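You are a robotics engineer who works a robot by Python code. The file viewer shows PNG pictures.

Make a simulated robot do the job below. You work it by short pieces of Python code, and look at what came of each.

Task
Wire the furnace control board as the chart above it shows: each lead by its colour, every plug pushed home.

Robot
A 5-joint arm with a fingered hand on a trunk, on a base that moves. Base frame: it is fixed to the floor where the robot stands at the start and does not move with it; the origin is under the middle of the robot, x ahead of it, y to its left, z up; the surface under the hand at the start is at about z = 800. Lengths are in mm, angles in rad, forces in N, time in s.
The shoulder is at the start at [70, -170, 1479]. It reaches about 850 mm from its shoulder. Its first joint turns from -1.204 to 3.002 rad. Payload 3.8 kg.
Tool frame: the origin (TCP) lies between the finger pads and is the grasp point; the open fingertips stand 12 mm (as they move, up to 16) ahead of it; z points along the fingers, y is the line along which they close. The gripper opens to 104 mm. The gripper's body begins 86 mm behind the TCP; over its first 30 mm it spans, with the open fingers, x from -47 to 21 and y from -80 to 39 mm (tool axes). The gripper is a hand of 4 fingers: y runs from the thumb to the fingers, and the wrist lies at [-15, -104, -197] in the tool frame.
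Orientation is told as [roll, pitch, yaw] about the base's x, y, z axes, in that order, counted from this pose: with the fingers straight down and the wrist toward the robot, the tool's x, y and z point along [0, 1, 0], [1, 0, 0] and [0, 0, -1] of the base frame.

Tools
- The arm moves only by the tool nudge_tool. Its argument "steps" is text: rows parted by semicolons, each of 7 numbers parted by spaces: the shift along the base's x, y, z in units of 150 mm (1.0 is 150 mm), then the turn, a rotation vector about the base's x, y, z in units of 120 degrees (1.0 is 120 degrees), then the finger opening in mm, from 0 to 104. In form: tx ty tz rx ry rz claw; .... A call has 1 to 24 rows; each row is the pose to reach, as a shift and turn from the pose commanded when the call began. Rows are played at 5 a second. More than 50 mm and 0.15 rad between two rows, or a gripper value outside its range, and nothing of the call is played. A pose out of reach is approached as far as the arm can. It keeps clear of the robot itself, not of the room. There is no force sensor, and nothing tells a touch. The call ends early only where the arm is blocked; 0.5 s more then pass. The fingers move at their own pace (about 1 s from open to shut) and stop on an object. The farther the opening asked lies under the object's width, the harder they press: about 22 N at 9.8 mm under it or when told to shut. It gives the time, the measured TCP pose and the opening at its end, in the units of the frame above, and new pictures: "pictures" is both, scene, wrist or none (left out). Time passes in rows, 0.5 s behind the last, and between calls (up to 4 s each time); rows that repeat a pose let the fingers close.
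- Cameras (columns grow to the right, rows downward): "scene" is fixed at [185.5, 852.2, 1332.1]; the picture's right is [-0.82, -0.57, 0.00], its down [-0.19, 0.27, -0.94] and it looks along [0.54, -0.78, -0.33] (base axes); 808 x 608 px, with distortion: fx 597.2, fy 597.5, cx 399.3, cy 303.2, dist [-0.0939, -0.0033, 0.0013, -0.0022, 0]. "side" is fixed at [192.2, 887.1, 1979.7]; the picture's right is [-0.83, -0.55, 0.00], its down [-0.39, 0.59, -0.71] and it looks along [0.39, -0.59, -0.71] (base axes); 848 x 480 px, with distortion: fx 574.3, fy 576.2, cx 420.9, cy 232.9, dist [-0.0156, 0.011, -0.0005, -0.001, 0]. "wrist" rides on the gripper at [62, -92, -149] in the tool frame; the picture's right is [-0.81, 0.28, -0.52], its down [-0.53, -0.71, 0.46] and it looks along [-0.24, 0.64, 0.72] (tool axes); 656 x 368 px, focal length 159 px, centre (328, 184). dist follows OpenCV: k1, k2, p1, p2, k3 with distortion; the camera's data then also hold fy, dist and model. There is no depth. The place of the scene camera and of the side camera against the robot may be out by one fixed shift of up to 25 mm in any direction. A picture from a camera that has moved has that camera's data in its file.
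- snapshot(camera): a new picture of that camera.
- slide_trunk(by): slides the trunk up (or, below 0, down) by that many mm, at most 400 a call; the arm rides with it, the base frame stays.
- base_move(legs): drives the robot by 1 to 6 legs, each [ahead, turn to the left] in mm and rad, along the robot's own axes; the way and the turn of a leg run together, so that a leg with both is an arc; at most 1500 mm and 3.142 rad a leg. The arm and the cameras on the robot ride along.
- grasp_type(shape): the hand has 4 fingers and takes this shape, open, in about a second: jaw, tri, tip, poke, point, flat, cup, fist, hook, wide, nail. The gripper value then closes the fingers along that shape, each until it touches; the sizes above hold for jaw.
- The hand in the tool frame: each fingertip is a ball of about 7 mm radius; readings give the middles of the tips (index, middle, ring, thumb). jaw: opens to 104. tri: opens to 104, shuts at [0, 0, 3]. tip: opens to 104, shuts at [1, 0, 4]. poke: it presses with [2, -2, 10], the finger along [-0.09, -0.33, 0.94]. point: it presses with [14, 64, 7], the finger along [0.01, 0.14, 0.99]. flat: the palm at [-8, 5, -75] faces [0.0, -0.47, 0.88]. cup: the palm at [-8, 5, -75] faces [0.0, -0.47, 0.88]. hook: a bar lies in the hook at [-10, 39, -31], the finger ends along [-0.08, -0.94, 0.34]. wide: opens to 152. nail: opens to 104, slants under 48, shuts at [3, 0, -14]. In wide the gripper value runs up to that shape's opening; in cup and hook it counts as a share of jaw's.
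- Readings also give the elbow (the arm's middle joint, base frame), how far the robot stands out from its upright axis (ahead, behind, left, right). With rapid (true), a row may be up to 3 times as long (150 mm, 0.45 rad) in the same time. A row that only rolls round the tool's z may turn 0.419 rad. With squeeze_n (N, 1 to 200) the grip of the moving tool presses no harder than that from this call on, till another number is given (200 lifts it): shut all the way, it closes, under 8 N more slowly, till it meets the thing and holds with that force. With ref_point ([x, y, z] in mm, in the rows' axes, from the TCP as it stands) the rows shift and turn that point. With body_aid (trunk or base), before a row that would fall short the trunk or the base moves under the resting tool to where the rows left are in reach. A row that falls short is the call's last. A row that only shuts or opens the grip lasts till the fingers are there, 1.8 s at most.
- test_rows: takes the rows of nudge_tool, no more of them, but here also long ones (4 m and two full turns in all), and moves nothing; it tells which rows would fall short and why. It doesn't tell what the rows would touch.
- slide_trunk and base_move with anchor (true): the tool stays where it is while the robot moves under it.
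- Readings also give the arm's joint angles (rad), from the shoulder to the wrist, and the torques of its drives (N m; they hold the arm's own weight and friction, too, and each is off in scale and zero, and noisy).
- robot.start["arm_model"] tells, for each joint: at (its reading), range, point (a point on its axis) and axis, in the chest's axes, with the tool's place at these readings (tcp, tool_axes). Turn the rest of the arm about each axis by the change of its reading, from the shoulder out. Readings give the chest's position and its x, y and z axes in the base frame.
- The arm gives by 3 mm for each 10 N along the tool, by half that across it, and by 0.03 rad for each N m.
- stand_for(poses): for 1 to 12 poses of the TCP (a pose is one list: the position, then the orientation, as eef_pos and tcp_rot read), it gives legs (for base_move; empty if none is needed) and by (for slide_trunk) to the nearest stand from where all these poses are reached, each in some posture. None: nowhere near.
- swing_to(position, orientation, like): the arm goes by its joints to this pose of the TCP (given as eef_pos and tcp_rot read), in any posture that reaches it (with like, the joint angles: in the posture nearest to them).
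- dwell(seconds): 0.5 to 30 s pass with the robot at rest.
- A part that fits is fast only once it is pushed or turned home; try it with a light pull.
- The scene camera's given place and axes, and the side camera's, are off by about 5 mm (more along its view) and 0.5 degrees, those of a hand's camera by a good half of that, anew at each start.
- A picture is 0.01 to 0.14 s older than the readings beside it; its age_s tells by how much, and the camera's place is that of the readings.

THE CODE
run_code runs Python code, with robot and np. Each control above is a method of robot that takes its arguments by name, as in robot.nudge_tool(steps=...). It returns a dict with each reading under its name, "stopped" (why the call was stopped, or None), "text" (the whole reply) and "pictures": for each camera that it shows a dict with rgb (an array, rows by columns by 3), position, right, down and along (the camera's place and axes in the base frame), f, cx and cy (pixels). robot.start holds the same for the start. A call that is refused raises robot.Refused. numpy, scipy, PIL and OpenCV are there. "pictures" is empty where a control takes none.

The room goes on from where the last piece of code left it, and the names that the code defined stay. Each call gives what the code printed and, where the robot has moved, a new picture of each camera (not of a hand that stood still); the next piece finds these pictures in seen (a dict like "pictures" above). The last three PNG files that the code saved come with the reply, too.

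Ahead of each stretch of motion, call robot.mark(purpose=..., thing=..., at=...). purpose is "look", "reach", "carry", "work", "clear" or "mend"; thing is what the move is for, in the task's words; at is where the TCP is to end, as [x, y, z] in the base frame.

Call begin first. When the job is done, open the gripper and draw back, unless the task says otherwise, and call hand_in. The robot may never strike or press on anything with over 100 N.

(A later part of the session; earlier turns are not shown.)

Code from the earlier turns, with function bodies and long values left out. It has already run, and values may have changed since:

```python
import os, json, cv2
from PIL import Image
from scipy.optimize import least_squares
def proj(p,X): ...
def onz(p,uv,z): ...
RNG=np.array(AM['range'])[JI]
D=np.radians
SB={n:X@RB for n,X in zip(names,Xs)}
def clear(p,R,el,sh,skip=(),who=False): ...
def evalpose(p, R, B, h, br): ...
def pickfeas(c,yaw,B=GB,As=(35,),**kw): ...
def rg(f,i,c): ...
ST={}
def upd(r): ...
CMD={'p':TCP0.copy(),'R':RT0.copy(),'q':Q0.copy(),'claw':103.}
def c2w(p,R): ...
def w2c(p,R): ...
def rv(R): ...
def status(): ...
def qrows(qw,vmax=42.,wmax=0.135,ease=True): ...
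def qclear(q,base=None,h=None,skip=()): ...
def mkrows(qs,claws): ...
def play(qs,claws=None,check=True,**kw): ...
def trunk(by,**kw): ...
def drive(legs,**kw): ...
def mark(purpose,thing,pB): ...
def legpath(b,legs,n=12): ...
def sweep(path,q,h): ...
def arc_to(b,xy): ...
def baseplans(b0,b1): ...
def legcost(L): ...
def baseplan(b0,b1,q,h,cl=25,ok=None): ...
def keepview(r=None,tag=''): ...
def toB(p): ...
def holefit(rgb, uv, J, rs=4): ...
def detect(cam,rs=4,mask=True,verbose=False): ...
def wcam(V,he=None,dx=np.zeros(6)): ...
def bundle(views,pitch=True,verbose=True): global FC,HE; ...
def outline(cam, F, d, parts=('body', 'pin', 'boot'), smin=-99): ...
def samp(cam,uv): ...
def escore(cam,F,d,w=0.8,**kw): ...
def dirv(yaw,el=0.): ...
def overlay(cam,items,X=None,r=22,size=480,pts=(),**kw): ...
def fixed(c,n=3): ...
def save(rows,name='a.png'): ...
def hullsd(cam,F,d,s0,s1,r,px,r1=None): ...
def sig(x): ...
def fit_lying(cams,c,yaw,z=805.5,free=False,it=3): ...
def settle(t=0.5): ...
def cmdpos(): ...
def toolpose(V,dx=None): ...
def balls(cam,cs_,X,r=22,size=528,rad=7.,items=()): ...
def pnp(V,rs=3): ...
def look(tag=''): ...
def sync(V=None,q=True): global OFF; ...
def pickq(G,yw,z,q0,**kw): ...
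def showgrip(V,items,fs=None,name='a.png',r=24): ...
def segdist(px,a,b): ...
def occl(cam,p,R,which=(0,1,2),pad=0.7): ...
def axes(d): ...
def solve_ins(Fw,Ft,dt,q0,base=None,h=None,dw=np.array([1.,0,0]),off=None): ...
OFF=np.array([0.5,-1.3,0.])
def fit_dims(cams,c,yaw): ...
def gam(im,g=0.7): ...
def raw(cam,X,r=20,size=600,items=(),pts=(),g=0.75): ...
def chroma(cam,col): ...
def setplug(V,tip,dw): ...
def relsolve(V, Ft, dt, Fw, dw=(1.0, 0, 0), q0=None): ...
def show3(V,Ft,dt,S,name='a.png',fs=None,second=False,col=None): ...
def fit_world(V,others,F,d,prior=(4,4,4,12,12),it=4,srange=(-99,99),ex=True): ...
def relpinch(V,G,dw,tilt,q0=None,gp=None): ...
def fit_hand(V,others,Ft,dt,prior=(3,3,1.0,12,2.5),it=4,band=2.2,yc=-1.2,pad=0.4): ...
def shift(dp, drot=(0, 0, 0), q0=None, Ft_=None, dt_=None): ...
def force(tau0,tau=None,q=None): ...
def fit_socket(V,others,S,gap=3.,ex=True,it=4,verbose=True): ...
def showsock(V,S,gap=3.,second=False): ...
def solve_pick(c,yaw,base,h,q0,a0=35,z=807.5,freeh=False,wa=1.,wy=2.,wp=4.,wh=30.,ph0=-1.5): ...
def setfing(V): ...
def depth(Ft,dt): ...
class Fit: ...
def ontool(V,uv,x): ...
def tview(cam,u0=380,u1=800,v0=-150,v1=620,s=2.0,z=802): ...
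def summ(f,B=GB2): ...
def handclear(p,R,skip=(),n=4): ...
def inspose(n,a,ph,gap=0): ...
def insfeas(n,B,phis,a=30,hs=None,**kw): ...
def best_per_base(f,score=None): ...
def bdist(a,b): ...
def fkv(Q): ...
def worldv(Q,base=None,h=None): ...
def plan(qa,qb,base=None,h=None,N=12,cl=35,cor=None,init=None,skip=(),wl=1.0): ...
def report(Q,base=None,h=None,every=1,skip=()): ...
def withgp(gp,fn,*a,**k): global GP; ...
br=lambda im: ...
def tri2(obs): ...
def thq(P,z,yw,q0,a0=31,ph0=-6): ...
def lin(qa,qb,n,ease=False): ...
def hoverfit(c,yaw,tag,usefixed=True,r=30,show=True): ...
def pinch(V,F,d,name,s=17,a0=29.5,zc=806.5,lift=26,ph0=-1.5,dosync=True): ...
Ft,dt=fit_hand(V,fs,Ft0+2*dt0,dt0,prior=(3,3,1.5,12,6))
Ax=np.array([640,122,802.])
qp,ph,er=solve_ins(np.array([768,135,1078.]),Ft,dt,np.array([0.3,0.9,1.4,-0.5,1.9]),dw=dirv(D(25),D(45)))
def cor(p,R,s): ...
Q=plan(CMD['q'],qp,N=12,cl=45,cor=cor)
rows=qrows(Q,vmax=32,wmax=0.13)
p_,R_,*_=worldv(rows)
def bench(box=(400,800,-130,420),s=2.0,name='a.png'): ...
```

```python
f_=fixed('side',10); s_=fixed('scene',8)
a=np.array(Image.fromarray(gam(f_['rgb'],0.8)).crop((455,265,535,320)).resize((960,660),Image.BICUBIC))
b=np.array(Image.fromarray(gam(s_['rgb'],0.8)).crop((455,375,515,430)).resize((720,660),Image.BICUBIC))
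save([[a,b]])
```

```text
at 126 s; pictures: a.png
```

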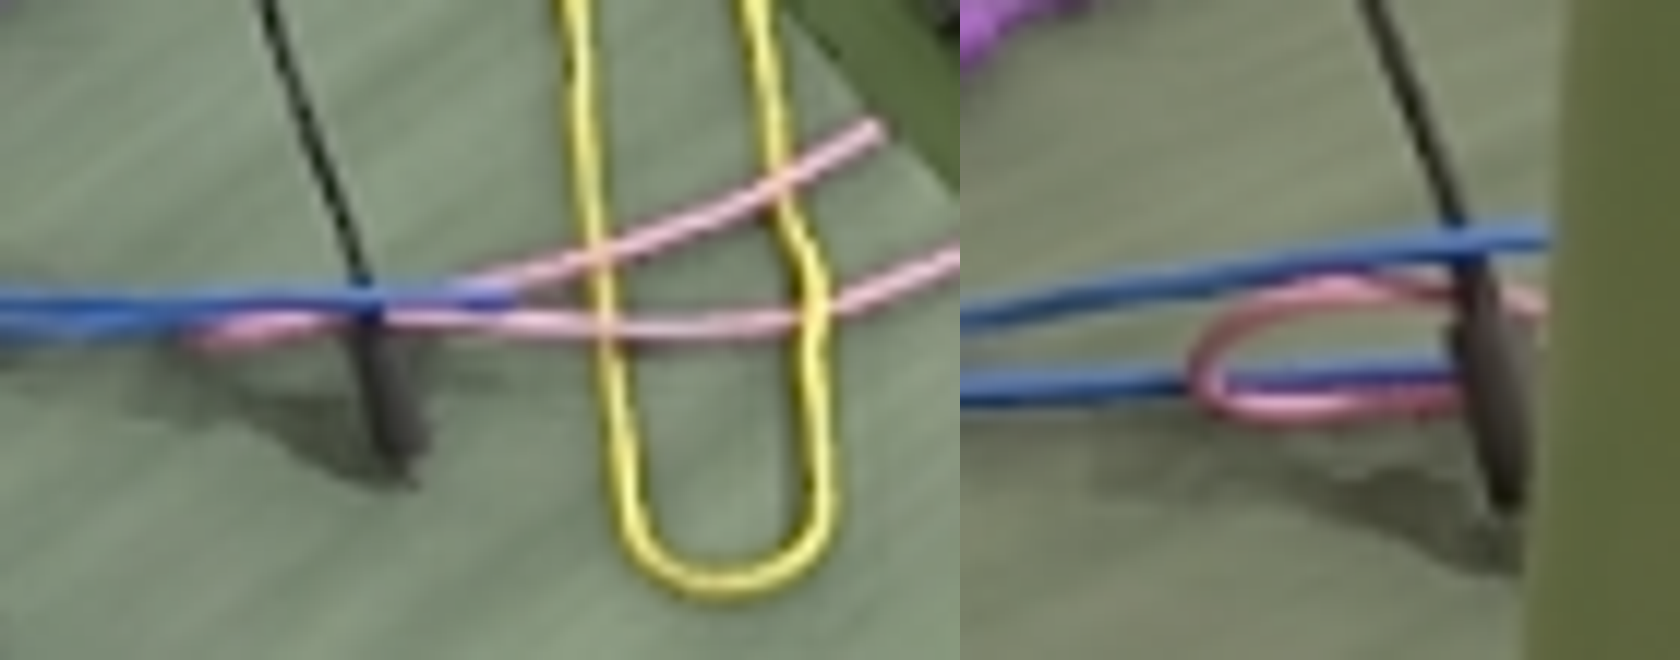

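```python
trunk(105)
fs=bench((430,780,0,300))
```

```text
t 128.1 stop None | tcp [ 770.2  129.5 1302.9] meas-cmd [-0.4 -1.5  4.4] [-0.006 -0.003 -0.   ] open 6.7 | base [  3.5 596.3  17.1] h 1312.3 | q [ 0.492  1.136  1.461 -0.855  2.169] dq [ 0.013 -0.002 -0.003  0.002 -0.015]
at 131 s; pictures: scene, wrist, side, a.png
```

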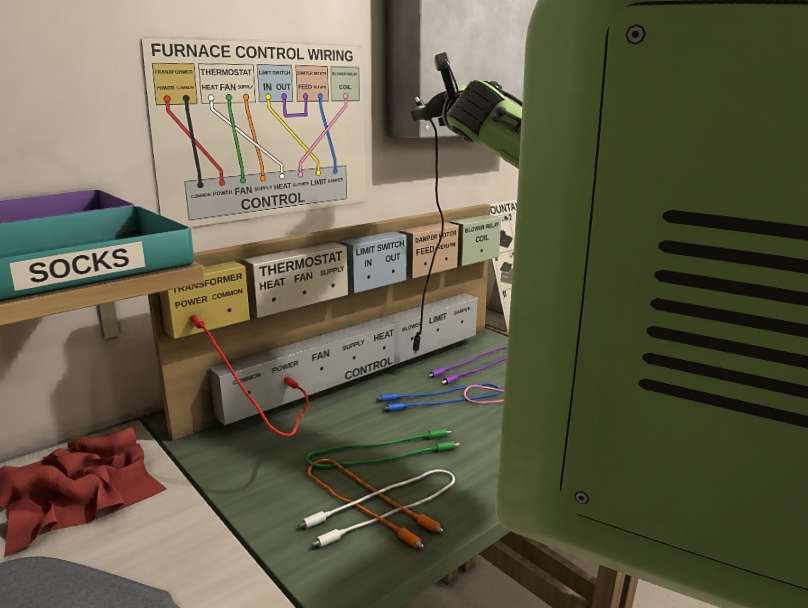

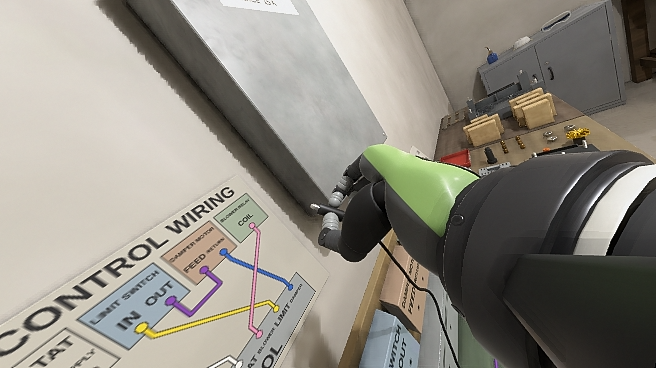

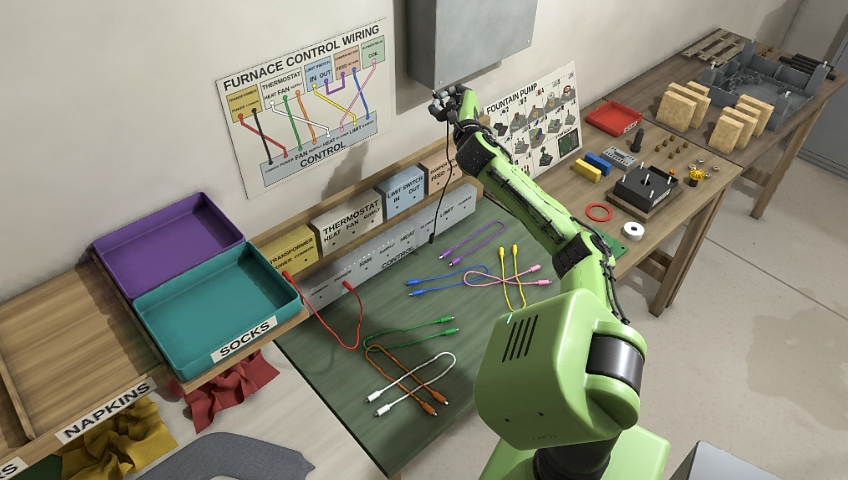

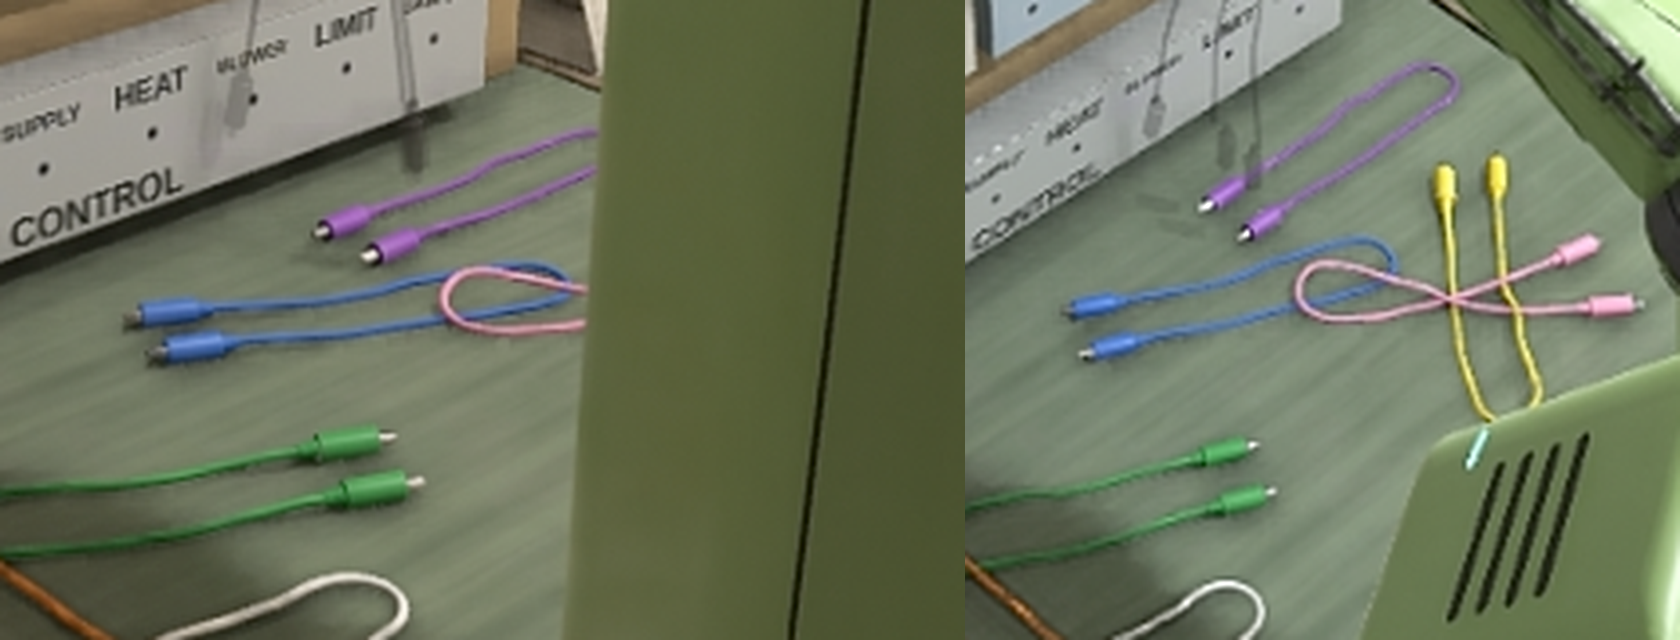

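```python
ims=[];ts=[]
for i in range(12):
    r=robot.snapshot(camera='scene'); ims.append(r['pictures']['scene']['rgb'][250:400,380:500]); ts.append(r['taken'])
print(ts)
save([[np.array(Image.fromarray(i).resize((240,300))) for i in ims[:6]],[np.array(Image.fromarray(i).resize((240,300))) for i in ims[6:]]])
```

```text
['', '', '', '', '', '', '', '', '', '', '', '']
at 141 s; pictures: a.png
```

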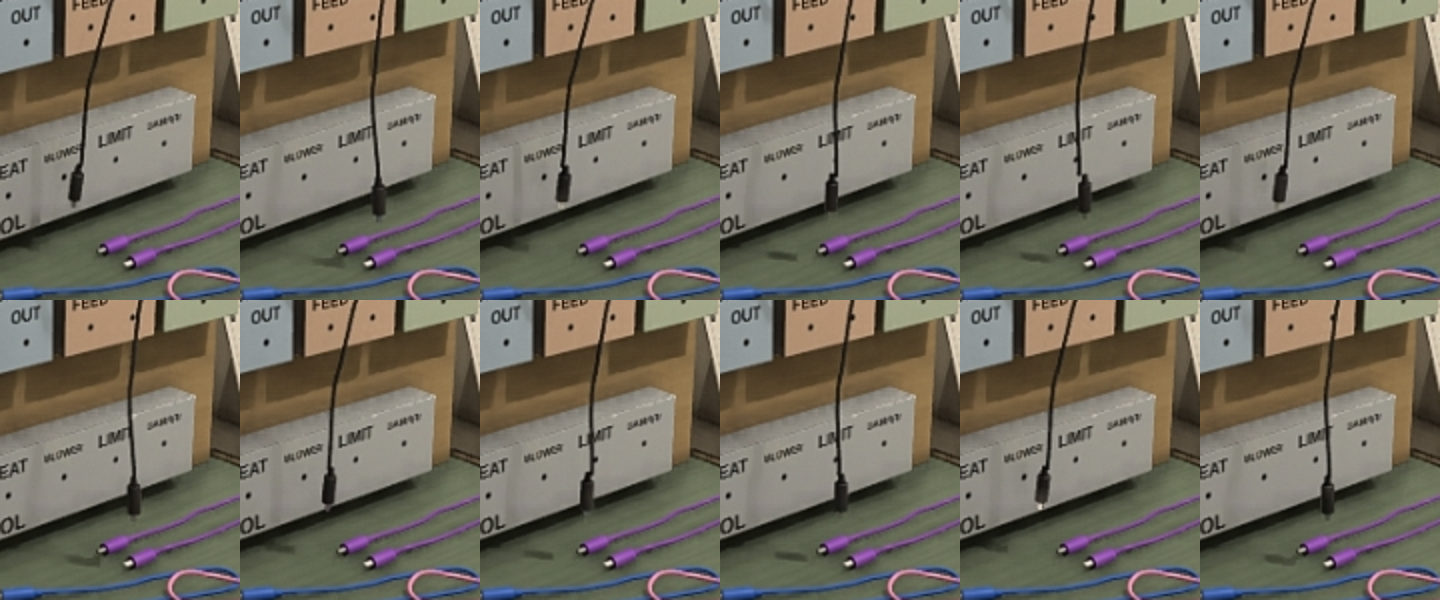

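```python
from scipy.interpolate import CubicSpline
from scipy.ndimage import distance_transform_edt, map_coordinates
fs=[fixed('scene',3),fixed('side',3)]
def colmask(rgb,col):
    hsv=cv2.cvtColor(rgb,cv2.COLOR_RGB2HSV).astype(int); H,S_,V_=hsv[...,0]*2,hsv[...,1],hsv[...,2]
    return {'red':((H<14)|(H>345))&(S_>130)&(V_>90),'blue':(H>200)&(H<235)&(S_>100),'green':(H>105)&(H<150)&(S_>130),'orange':(H>15)&(H<34)&(S_>170)&(V_>120),'yellow':(H>42)&(H<62)&(S_>140)&(V_>140),'purple':(H>265)&(H<305)&(S_>80),'pink':((H>320)|(H<8))&(S_>40)&(S_<130)&(V_>150),'white':(S_<45)&(V_>170),'black':(V_<60)}[col]
def cable(cams,col,pts,fix=(0,-1)):
    DT=[distance_transform_edt(~colmask(c['rgb'],col)) for c in cams]; pts=np.array(pts,float); n=len(pts); fr=[i for i in range(n) if i not in [f%n for f in fix]]; t=np.linspace(0,1,60)
    def g(x):
        P=pts.copy(); P[fr]=x.reshape(-1,3); return CubicSpline(np.linspace(0,1,n),P)(t)
    def f(x):
        C=g(x); r=[map_coordinates(d,proj(c,C)[:,::-1].T,order=1,mode='nearest') for c,d in zip(cams,DT)]
        sl=np.linalg.norm(np.diff(C,axis=0),axis=1); return np.r_[np.concatenate(r),(sl-sl.mean())*0.5,np.diff(C,2,axis=0).ravel()*0.5]
    C=g(least_squares(f,pts[fr].ravel(),loss='soft_l1',f_scale=2,diff_step=1e-4,max_nfev=60).x); return C
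X,r_=tri2([(fs[0],(292,434)),(fs[1],(354,349))]); print(X,r_)
CR=cable(fs,'red',[(767,552.5,1013),(720,540,975),(680,510,910),X,(690,420,850),(767,404,863)]); print(CR[::5].round(),np.linalg.norm(np.diff(CR,axis=0),axis=1).sum())
for z in (810,820,830,840): print(z,proj(fs[0],[742,125,z]))
for n,c in (('blue1',onz(fs[1],(413,282),805.5)[0]),('blue2',onz(fs[1],(418,293),805.5)[0])):
    F,d=fit_lying(fs,c,D(52)); print(n,(F-13.75*d).round(1),np.degrees(np.arctan2(d[1],d[0])).round())
im=tview(fs[1],400,800,-130,620,2.0)
for P in CR: cv2.circle(im,(int((620-P[1])*2),int((800-P[0])*2)),2,(0,255,255),-1)
Image.fromarray(gam(im,0.8)).save('a.png')
```

```text
[606.382 511.578 891.544] [2.5, 1.5]
[[ 767.  552. 1013.]
 [ 740.  556. 1007.]
 [ 713.  555.  994.]
 [ 687.  551.  975.]
 [ 663.  546.  953.]
 [ 642.  539.  928.]
 [ 625.  530.  903.]
 [ 621.  514.  885.]
 [ 635.  489.  876.]
 [ 663.  458.  875.]
 [ 700.  429.  876.]
 [ 738.  409.  872.]] 406.895693178807
810 [[428.214 373.533]]
820 [[428.311 368.921]]
830 [[428.409 364.281]]
840 [[428.506 359.612]]
blue1 [726.1 239.9 805.5] 63.0
blue2 [690.6 253.1 805.5] 65.0
at 147 s; pictures: a.png
```

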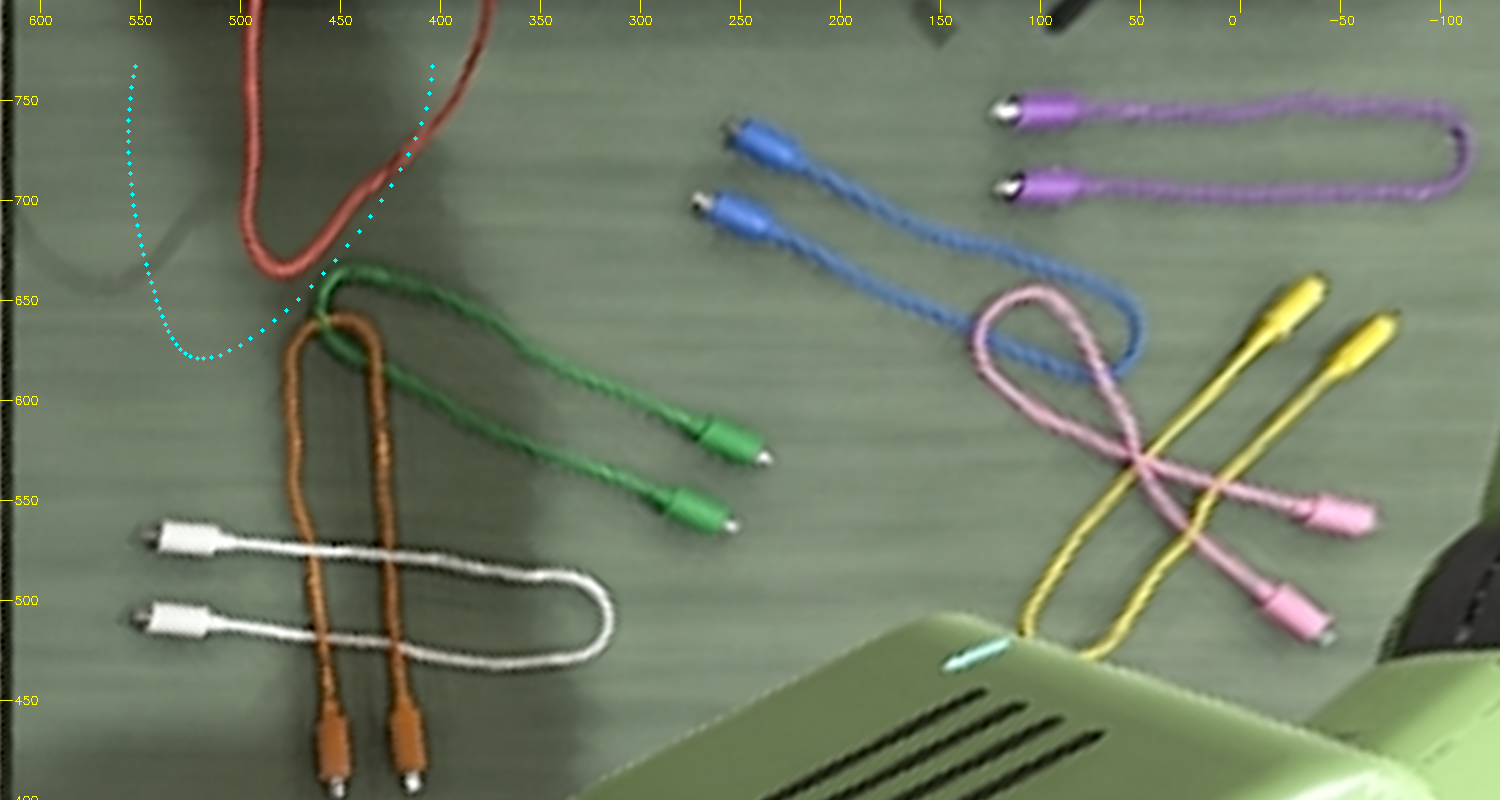

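```python
sync()
qr,ph,er=solve_ins(np.array([700,177,1312.]),Ft,dt,CMD['q'],dw=dirv(D(12),D(42))); print(qr.round(2),ph,er,qclear(qr))
L=[[0,D(32)-ST['base'][2]]]; c,tp_=sweep(legpath(ST['base'],L),qr,ST['h']); print(c.min(),tp_[-1])
mark('carry','black lead, first plug: to CONTROL COMMON',SB['C_COMMON']-[35,0,10])
play(lin(CMD['q'],qr,7,True))
drive(L)
ims=[]
for i in range(6):
    r=robot.snapshot(camera='scene'); ims.append(r['pictures']['scene']['rgb'][280:460,250:400])
save([[np.array(Image.fromarray(i).resize((270,324))) for i in ims]])
```

```text
[ 0.32  1.25  1.85 -1.38  2.37] -10.6 0.0 ((183.7, 0, 'ebox'), 292)
151.44074082458937 [ 785.607  367.239 1299.421]
t 148.8 stop None | tcp [ 698.9  174.5 1298.2] meas-cmd [-1.1 -0.  -1.1] [-0.001 -0.006 -0.004] open 6.7 | base [  2.9 596.6  17.1] h 1312.3 | q [ 0.311  1.257  1.859 -1.377  2.391] dq [-0.014  0.012  0.007 -0.002  0.021]
t 150.8 stop None | tcp [ 784.3  362.6 1298.6] meas-cmd [-0.9 -1.1 -0.5] [ 0.002 -0.004 -0.   ] open 6.7 | base [  4.2 596.7  31.7] h 1312.3 | q [ 0.316  1.253  1.857 -1.375  2.384] dq [-0.009  0.008  0.005  0.     0.014]
at 154 s; pictures: scene, wrist, side, a.png
```

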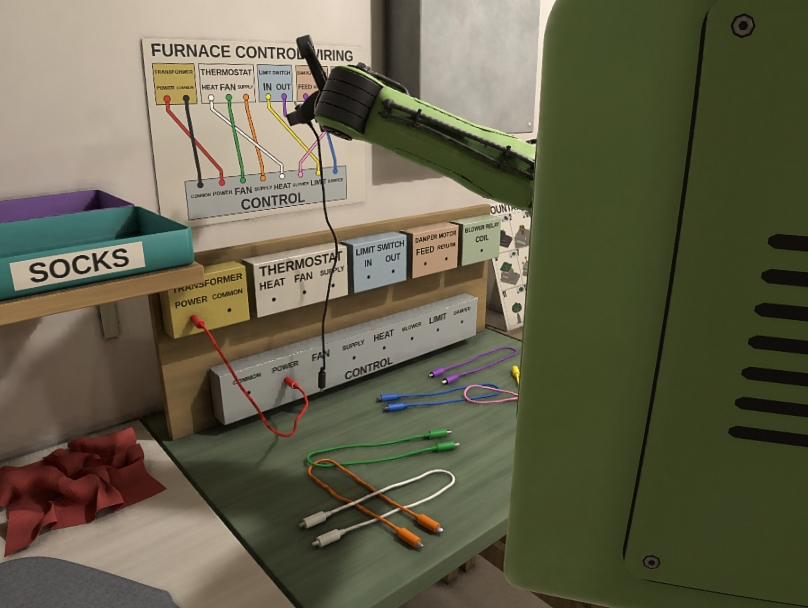

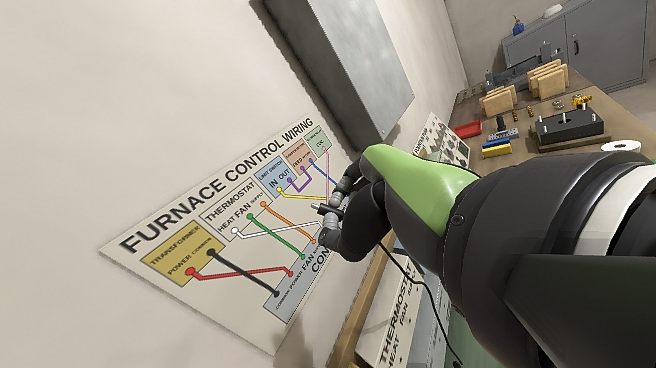

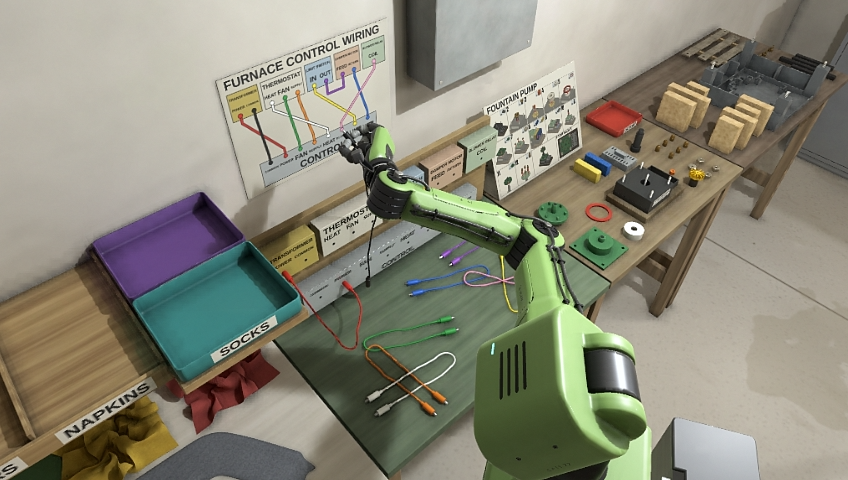

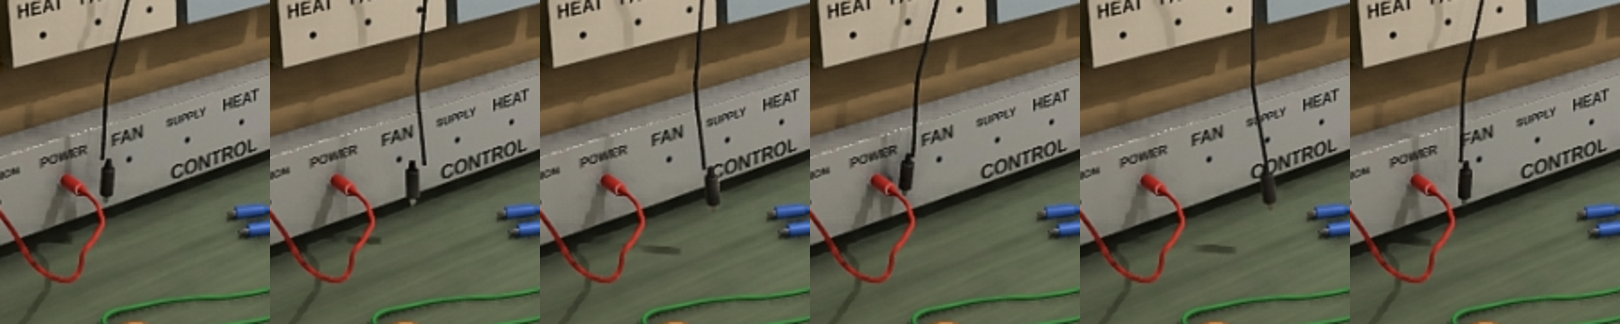

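```python
def wps(W,q0=None,verbose=True):
    q=CMD['q'] if q0 is None else q0; o=[q]
    for F,yw,el in W:
        q,ph,er=solve_ins(np.array(F,float),Ft,dt,q,dw=dirv(D(yw),D(el))); o.append(q)
        if verbose: print(np.round(F),q.round(2),ph,er,qclear(q))
    return np.array(o)
sync()
Qw=wps([((783,368,1266),27,42),((715,345,1245),26,42),((640,322,1195),28,38),((610,335,1130),28,28),((635,395,1050),20,15),((700,455,975),8,5),((755,473,900),1,0),((783,475.6,863.5),0,0)])
```

```text
[ 783  368 1266] [ 0.14  1.3   1.86 -1.3   2.56] -9.3 0.0 ((142.7, 29, 'shelf'), 296)
[ 715  345 1245] [-0.28  1.63  2.06 -1.69  2.99] -17.9 9.45 ((118.4, 29, 'shelf'), 281)
[ 640  322 1195] [-0.45  1.63  2.21 -2.    2.99] -25.4 32.55 ((111.4, 30, 'shelf'), 242)
[ 610  335 1130] [-0.61  1.6   2.3  -2.    2.99] -26.6 27.09 ((112.3, 30, 'shelf'), 205)
[ 635  395 1050] [-0.27  1.12  2.2  -1.7   2.55] -7.1 0.0 ((94.8, 30, 'shelf'), 225)
[700 455 975] [ 0.22  0.66  1.76 -1.73  2.2 ] 10.9 0.0 ((38.6, 29, 'shelf'), 211)
[755 473 900] [ 0.44  0.53  1.26 -1.51  2.21] 19.5 0.0 ((39.0, 30, 'upper'), 190)
[783. 476. 864.] [ 0.55  0.49  0.97 -1.31  2.2 ] 22.8 0.0 ((9.1, 2, 'C_POWER'), 188)
at 154 s; pictures: none, as the robot has not moved
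```

```python
def posq(F,dw,q0,wd=1.5,wq=1.0,mm=0.15,pt=None,base=None,h=None):
    pt=Ft if pt is None else pt
    def f(q):
        p,R,*_=worldv(q[None],base,h); p=p[0]+(OFF if base is None else 0);R=R[0]
        return np.r_[(p+R@pt-F),(R@dt-dw)*wd,(q-q0)*wq,np.maximum(mm-(q-RNG[:,0]),0)*30,np.maximum(mm-(RNG[:,1]-q),0)*30]
    return least_squares(f,q0).x
def wps2(W,q0=None,**kw):
    q=CMD['q'] if q0 is None else q0; o=[q]
    for F,yw,el in W: q=posq(np.array(F,float),dirv(D(yw),D(el)),q,**kw); o.append(q)
    return np.array(o)
Qw=wps2([((783,368,1266),30,35),((725,352,1242),40,25),((660,340,1190),45,15),((635,350,1125),40,10),((655,400,1050),25,8),((705,455,975),8,3)],wd=3)
Qw=np.vstack([Qw,wps([((755,473,900),1,0),((783,475.6,863.5),0,0)],Qw[-1],False)[1:]]); report(Qw)
```

```text
0 [ 0.32  1.25  1.86 -1.38  2.38] tcp [ 784.  364. 1300.] yaw 23 el 42 elbow [ 374.  247. 1221.] cl 153 self 292
1 [ 0.22  1.25  1.85 -1.36  2.34] tcp [ 783.  364. 1253.] yaw 26 el 35 elbow [ 366.  243. 1215.] cl 141 self 292
2 [-0.08  1.49  2.05 -1.65  2.42] tcp [ 722.  344. 1232.] yaw 26 el 22 elbow [ 354.  216. 1282.] cl 121 self 283
3 [-0.37  1.56  2.2  -1.93  2.85] tcp [ 657.  334. 1178.] yaw 15 el 28 elbow [ 353.  214. 1298.] cl 109 self 247
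4 [-0.56  1.58  2.25 -1.88  2.85] tcp [ 631.  343. 1115.] yaw 22 el 17 elbow [ 354.  215. 1300.] cl 104 self 221
5 [-0.36  1.24  2.15 -1.5   2.56] tcp [ 650.  395. 1039.] yaw 28 el 14 elbow [ 312.  211. 1199.] cl 98 self 241
6 [ 0.17  0.68  1.78 -1.62  2.26] tcp [697. 456. 964.] yaw 7 el 9 elbow [ 327.  346. 1057.] cl 47 self 216
7 [ 0.44  0.53  1.26 -1.51  2.21] tcp [745. 477. 891.] yaw -1 el -2 elbow [ 373.  425. 1060.] cl 39 self 190
8 [ 0.55  0.49  0.97 -1.31  2.2 ] tcp [773. 480. 855.] yaw -2 el -2 elbow [ 392.  449. 1074.] cl 9 self 188
rows 9 min clear 9.1 self 188 marg 0.08
at 154 s; pictures: none, as the robot has not moved
```

```python
Qw=wps2([((783,368,1266),30,35),((728,352,1240),40,22),((678,338,1185),45,10),((660,345,1110),40,5),((675,400,1035),25,5),((712,455,965),8,2)],wd=1.5)
report(Qw)
rows=list(lin(Qw[0],Qw[1],4))+list(qrows(Qw[1:5],vmax=22,ease=False))
assert clear(*worldv(np.array(rows))[:4]).min()>40
play(rows)
fs=bench((560,800,220,520))
```

```text
0 [ 0.32  1.25  1.86 -1.38  2.38] tcp [ 784.  364. 1300.] yaw 23 el 42 elbow [ 374.  247. 1221.] cl 153 self 292
1 [ 0.23  1.24  1.85 -1.37  2.34] tcp [ 782.  364. 1253.] yaw 25 el 35 elbow [ 368.  245. 1212.] cl 140 self 291
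2 [ 0.02  1.4   2.03 -1.66  2.28] tcp [ 725.  345. 1230.] yaw 24 el 20 elbow [ 355.  221. 1255.] cl 122 self 283
3 [-0.23  1.49  2.14 -1.86  2.28] tcp [ 672.  329. 1178.] yaw 22 el 6 elbow [ 350.  214. 1281.] cl 94 self 265
4 [-0.38  1.44  2.15 -1.76  2.33] tcp [ 654.  335. 1103.] yaw 26 el -0 elbow [ 339.  209. 1261.] cl 94 self 253
5 [-0.21  1.09  2.05 -1.49  2.3 ] tcp [ 669.  394. 1024.] yaw 28 el 9 elbow [ 308.  231. 1154.] cl 90 self 248
6 [ 0.11  0.7   1.76 -1.48  2.27] tcp [704. 455. 954.] yaw 11 el 12 elbow [ 317.  335. 1057.] cl 61 self 219
rows 7 min clear 61.3 self 219 marg 0.15
t 162.6 stop None | tcp [ 652.9  335.8 1101. ] meas-cmd [-0.7  0.8 -1.7] [ 0.003  0.002 -0.005] open 6.7 | base [  3.9 596.2  31.7] h 1312.3 | q [-0.374  1.433  2.154 -1.77   2.323] dq [ 0.005 -0.008  0.003 -0.005 -0.006]
at 163 s; pictures: scene, wrist, side, a.png
```

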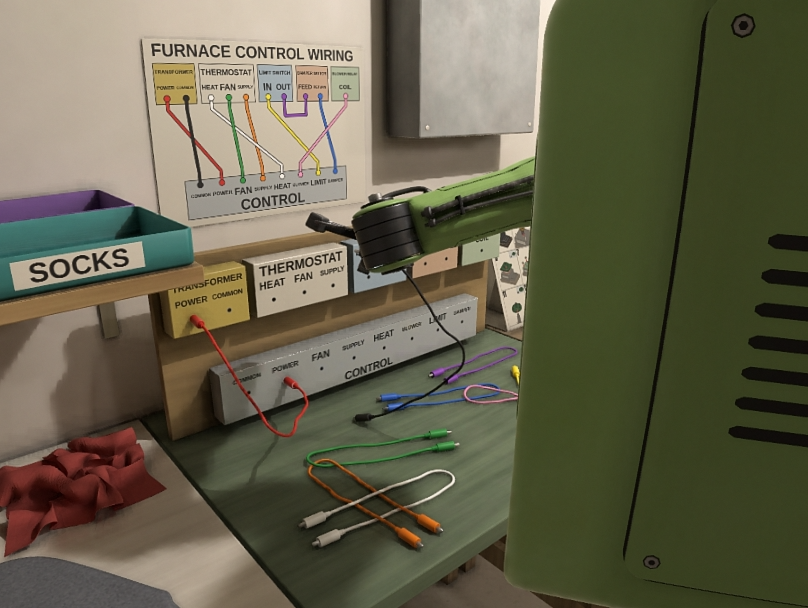

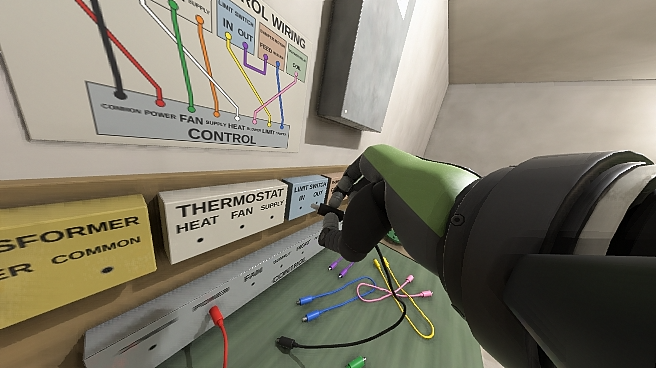

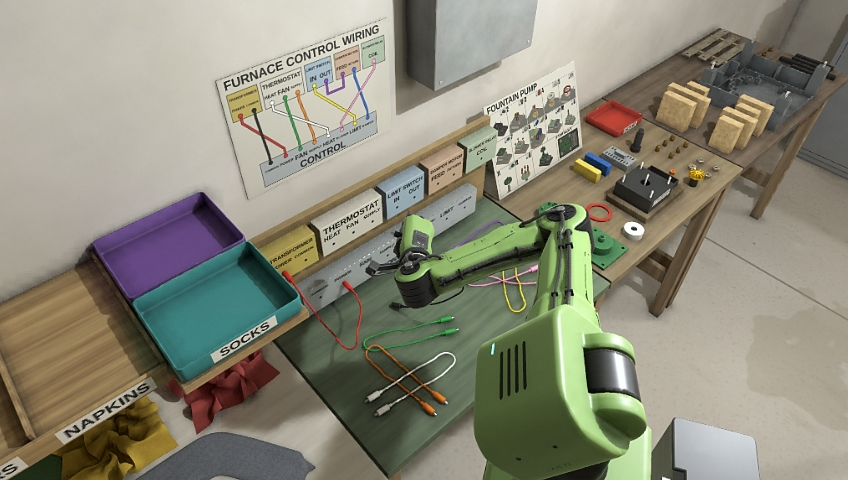

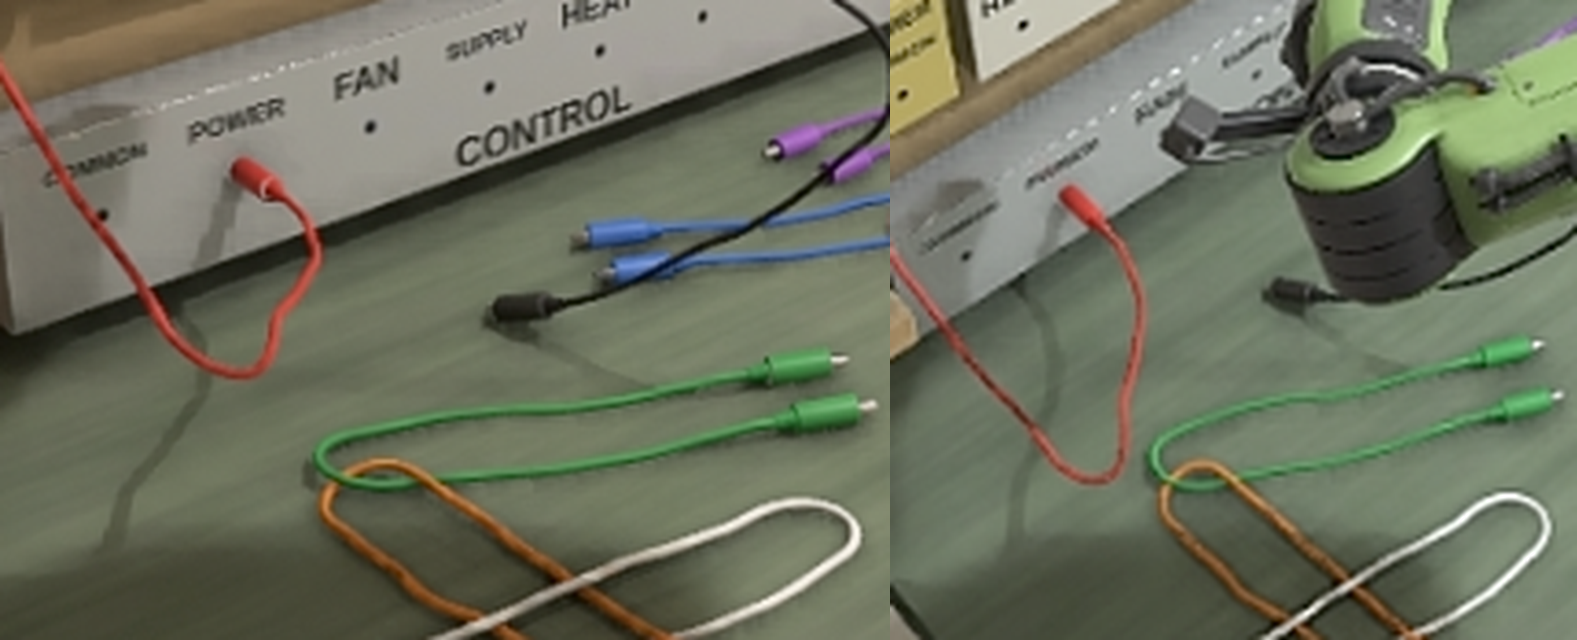

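```python
V=look('carry black1'); setfing(V); Ft,dt=fit_hand(V,[],Ft,dt,prior=(2,1,1.0,4,4)); sync(V)
S=SB['C_COMMON']
Qe=wps([(S+[-50,-2,34],1,1),(S+[-21,0,0.5],0,0)],Qw[-1])[1:]
Qm=wps2([((680,400,1030),20,5),((715,455,960),8,2)],wd=2)
rows=qrows(np.vstack([Qm,Qe]),vmax=30); report(rows,every=100)
play(rows)
def pre(S,tag,prior=(3,3,1.5,12,6),second=False):
    global Ft,dt
    V=look(tag); setfing(V); fs=[fixed('scene'),fixed('side')]; Ft,dt=fit_hand(V,fs,Ft,dt,prior=prior); print(depth(Ft,dt)); show3(V,Ft,dt,S,fs=fs,second=second); return V
V=pre(S,'pre C_COMMON',second=True)
```

```text
view 10 holes rms 0.06 dx [-0.431  0.066 -0.242 -0.     0.001  0.002] tcp [ 651.6  336.  1100.7] vs reading [-1.3  0.2 -0.3]
in hand: moved [ 1.3  3.5  0.6 -8.6  3.4] sd [0.3 1.6 1.  2.8 1.8] | s=-15 pt [ 0.4 -0.3 -7.8] tilt 20.6 skew 1.0
[753. 474. 897.] [ 0.49  0.53  1.21 -1.56  2.04] 16.2 0.0 ((26.3, 30, 'upper'), 191)
[782. 476. 864.] [ 0.63  0.5   0.88 -1.36  2.02] 19.4 0.0 ((-6.9, 30, 'upper'), 191)
0 [-0.34  1.36  2.14 -1.73  2.29] tcp [ 653.  344. 1087.] yaw 26 el 0 elbow [ 331.  209. 1237.] cl 93 self 253
rows 13 min clear -6.9 self 190 marg 0.28
t 165.7 stop None | tcp [770.4 478.8 857.7] meas-cmd [ 0.1  1.5 -0.2] [ 0.    -0.001  0.004] open 5.0 | base [  3.8 596.3  31.7] h 1312.3 | q [ 0.628  0.494  0.883 -1.361  2.014] dq [-0.002 -0.001  0.004  0.002 -0.002]
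view 1 holes rms 0.00 dx [ 0.156 -0.329  0.373 -0.    -0.    -0.   ] tcp [769.3 477.8 857.8] vs reading [-1.1 -1.   0.1]
in hand: moved [-0.1 -0.8 -0.9  1.   0.2] sd [0.2 0.6 0.4 2.7 1.7] | s=-15 pt [ 0.6 -1.2 -8.6] tilt 21.6 skew 1.3
pinch at s=-14.3, plug axis 6.2 mm beyond the tips
pin tip - hole [-11.53   0.79   2.15] dir [ 1.     0.006 -0.016] tips [[4.0, 9.9, -12.9], [3.1, -12.9, -15.3]] torque [10.7   9.17  4.23  0.22  0.07]
at 166 s; pictures: scene, wrist, side, a.png
```

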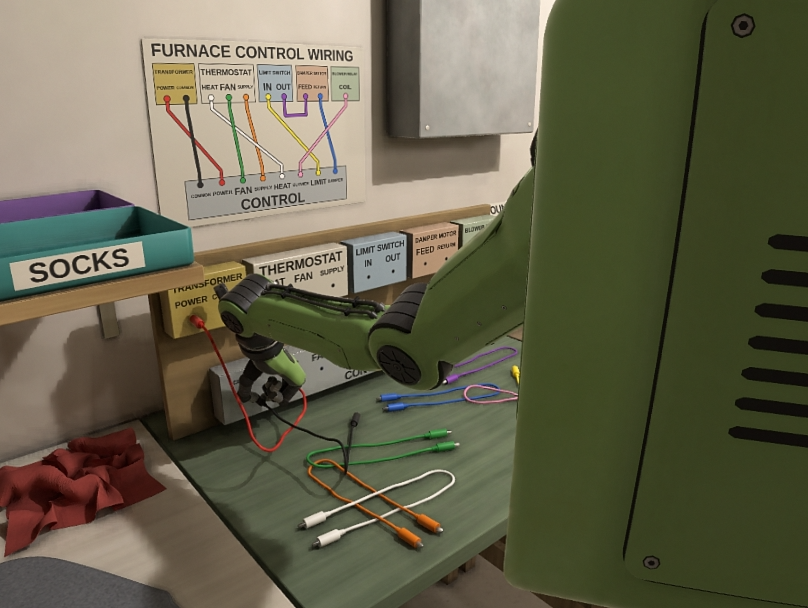

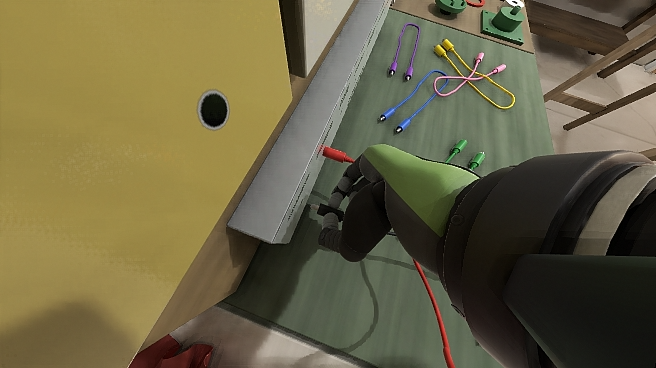

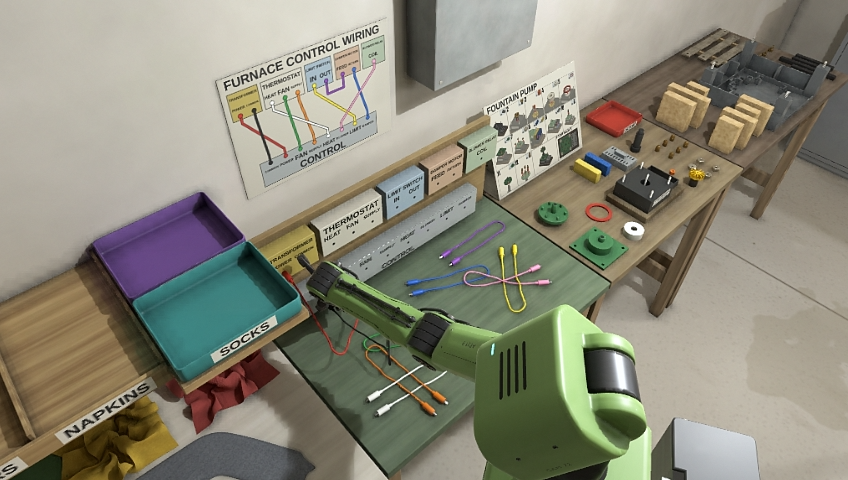

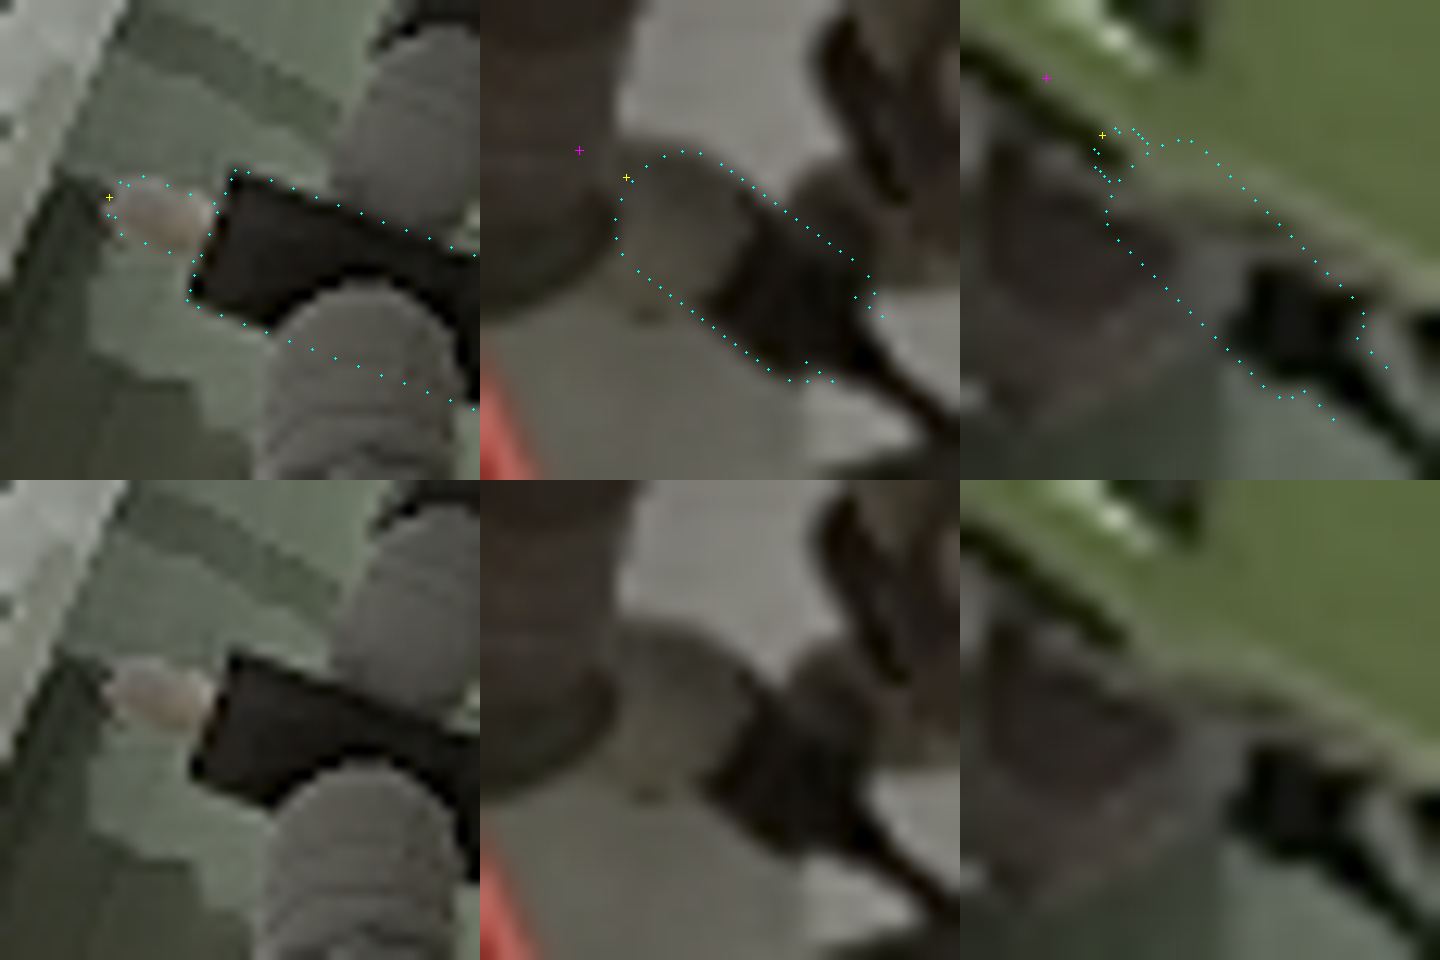

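```python
print('camera to face',S[0]-V['cam']['position'][0])
_play0=play
def play(qs,claws=None,check=True,mincl=-6.0,**kw):
    qs=np.atleast_2d(np.array(qs)); p,R,el,sh,c=worldv(qs); cl=clear(p+OFF,R,el+OFF,sh,tuple(SKIP))
    if cl.min()<mincl:
        i=cl.argmin(); raise RuntimeError('clearance %.1f at row %d %s'%(cl.min(),i,clear(p[i]+OFF,R[i],el[i]+OFF,sh[i],tuple(SKIP),True)))
    return _play0(qs,claws,check,**kw)
SKIP=[]
sync(V)
def tipq(V,tip,dw,q0=None):
    dw=np.array(dw,float);dw/=np.linalg.norm(dw); return relsolve(V,Ft,dt,np.array(tip)-10*dw,dw,q0)
dw=dirv(0,D(9.0))
qa=tipq(V,S+[-9,0,0.3],dirv(0,D(6))); qb=tipq(V,S+[-3,0,0],dw,qa); print(qclear(qb),qb.round(2))
mark('work','black lead, first plug into CONTROL COMMON',S-[13,0,9])
play([*lin(CMD['q'],qa,2),*lin(qa,qb,2)])
V=pre(S,'near C_COMMON',prior=(1,1.5,1.0,4,3),second=True)
```

```text
camera to face 29.03720732410318
((4.5, 2, 'C_POWER'), 188) [ 0.52  0.5   0.98 -1.2   2.13]
t 167.0 stop None | tcp [781.3 475.3 851.8] meas-cmd [ 0.7 -3.1 -0.2] [-0.003  0.002 -0.004] open 5.3 | base [  3.8 596.2  31.7] h 1312.3 | q [ 0.52   0.508  0.981 -1.206  2.129] dq [ 0.002  0.004 -0.002 -0.004 -0.001]
view 2 holes rms 0.03 dx [ 1.066 -1.526 -1.28   0.001 -0.001  0.001] tcp [781.  474.8 852.9] vs reading [-0.3 -0.4  1.1]
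in hand: moved [-0.2 -0.7 -0.9 -0.2 -1.6] sd [0.3 0.6 0.4 2.2 1.4] | s=-15 pt [ 0.7 -2.1 -9.3] tilt 21.4 skew -0.3
pinch at s=-14.1, plug axis 5.5 mm beyond the tips
pin tip - hole [-1.93 -1.62  2.2 ] dir [0.985 0.02  0.17 ] tips [[4.0, 9.9, -12.9], [3.1, -12.9, -15.3]] torque [10.19 10.36  4.17  0.48  0.08]
at 167 s; pictures: scene, wrist, side, a.png
```

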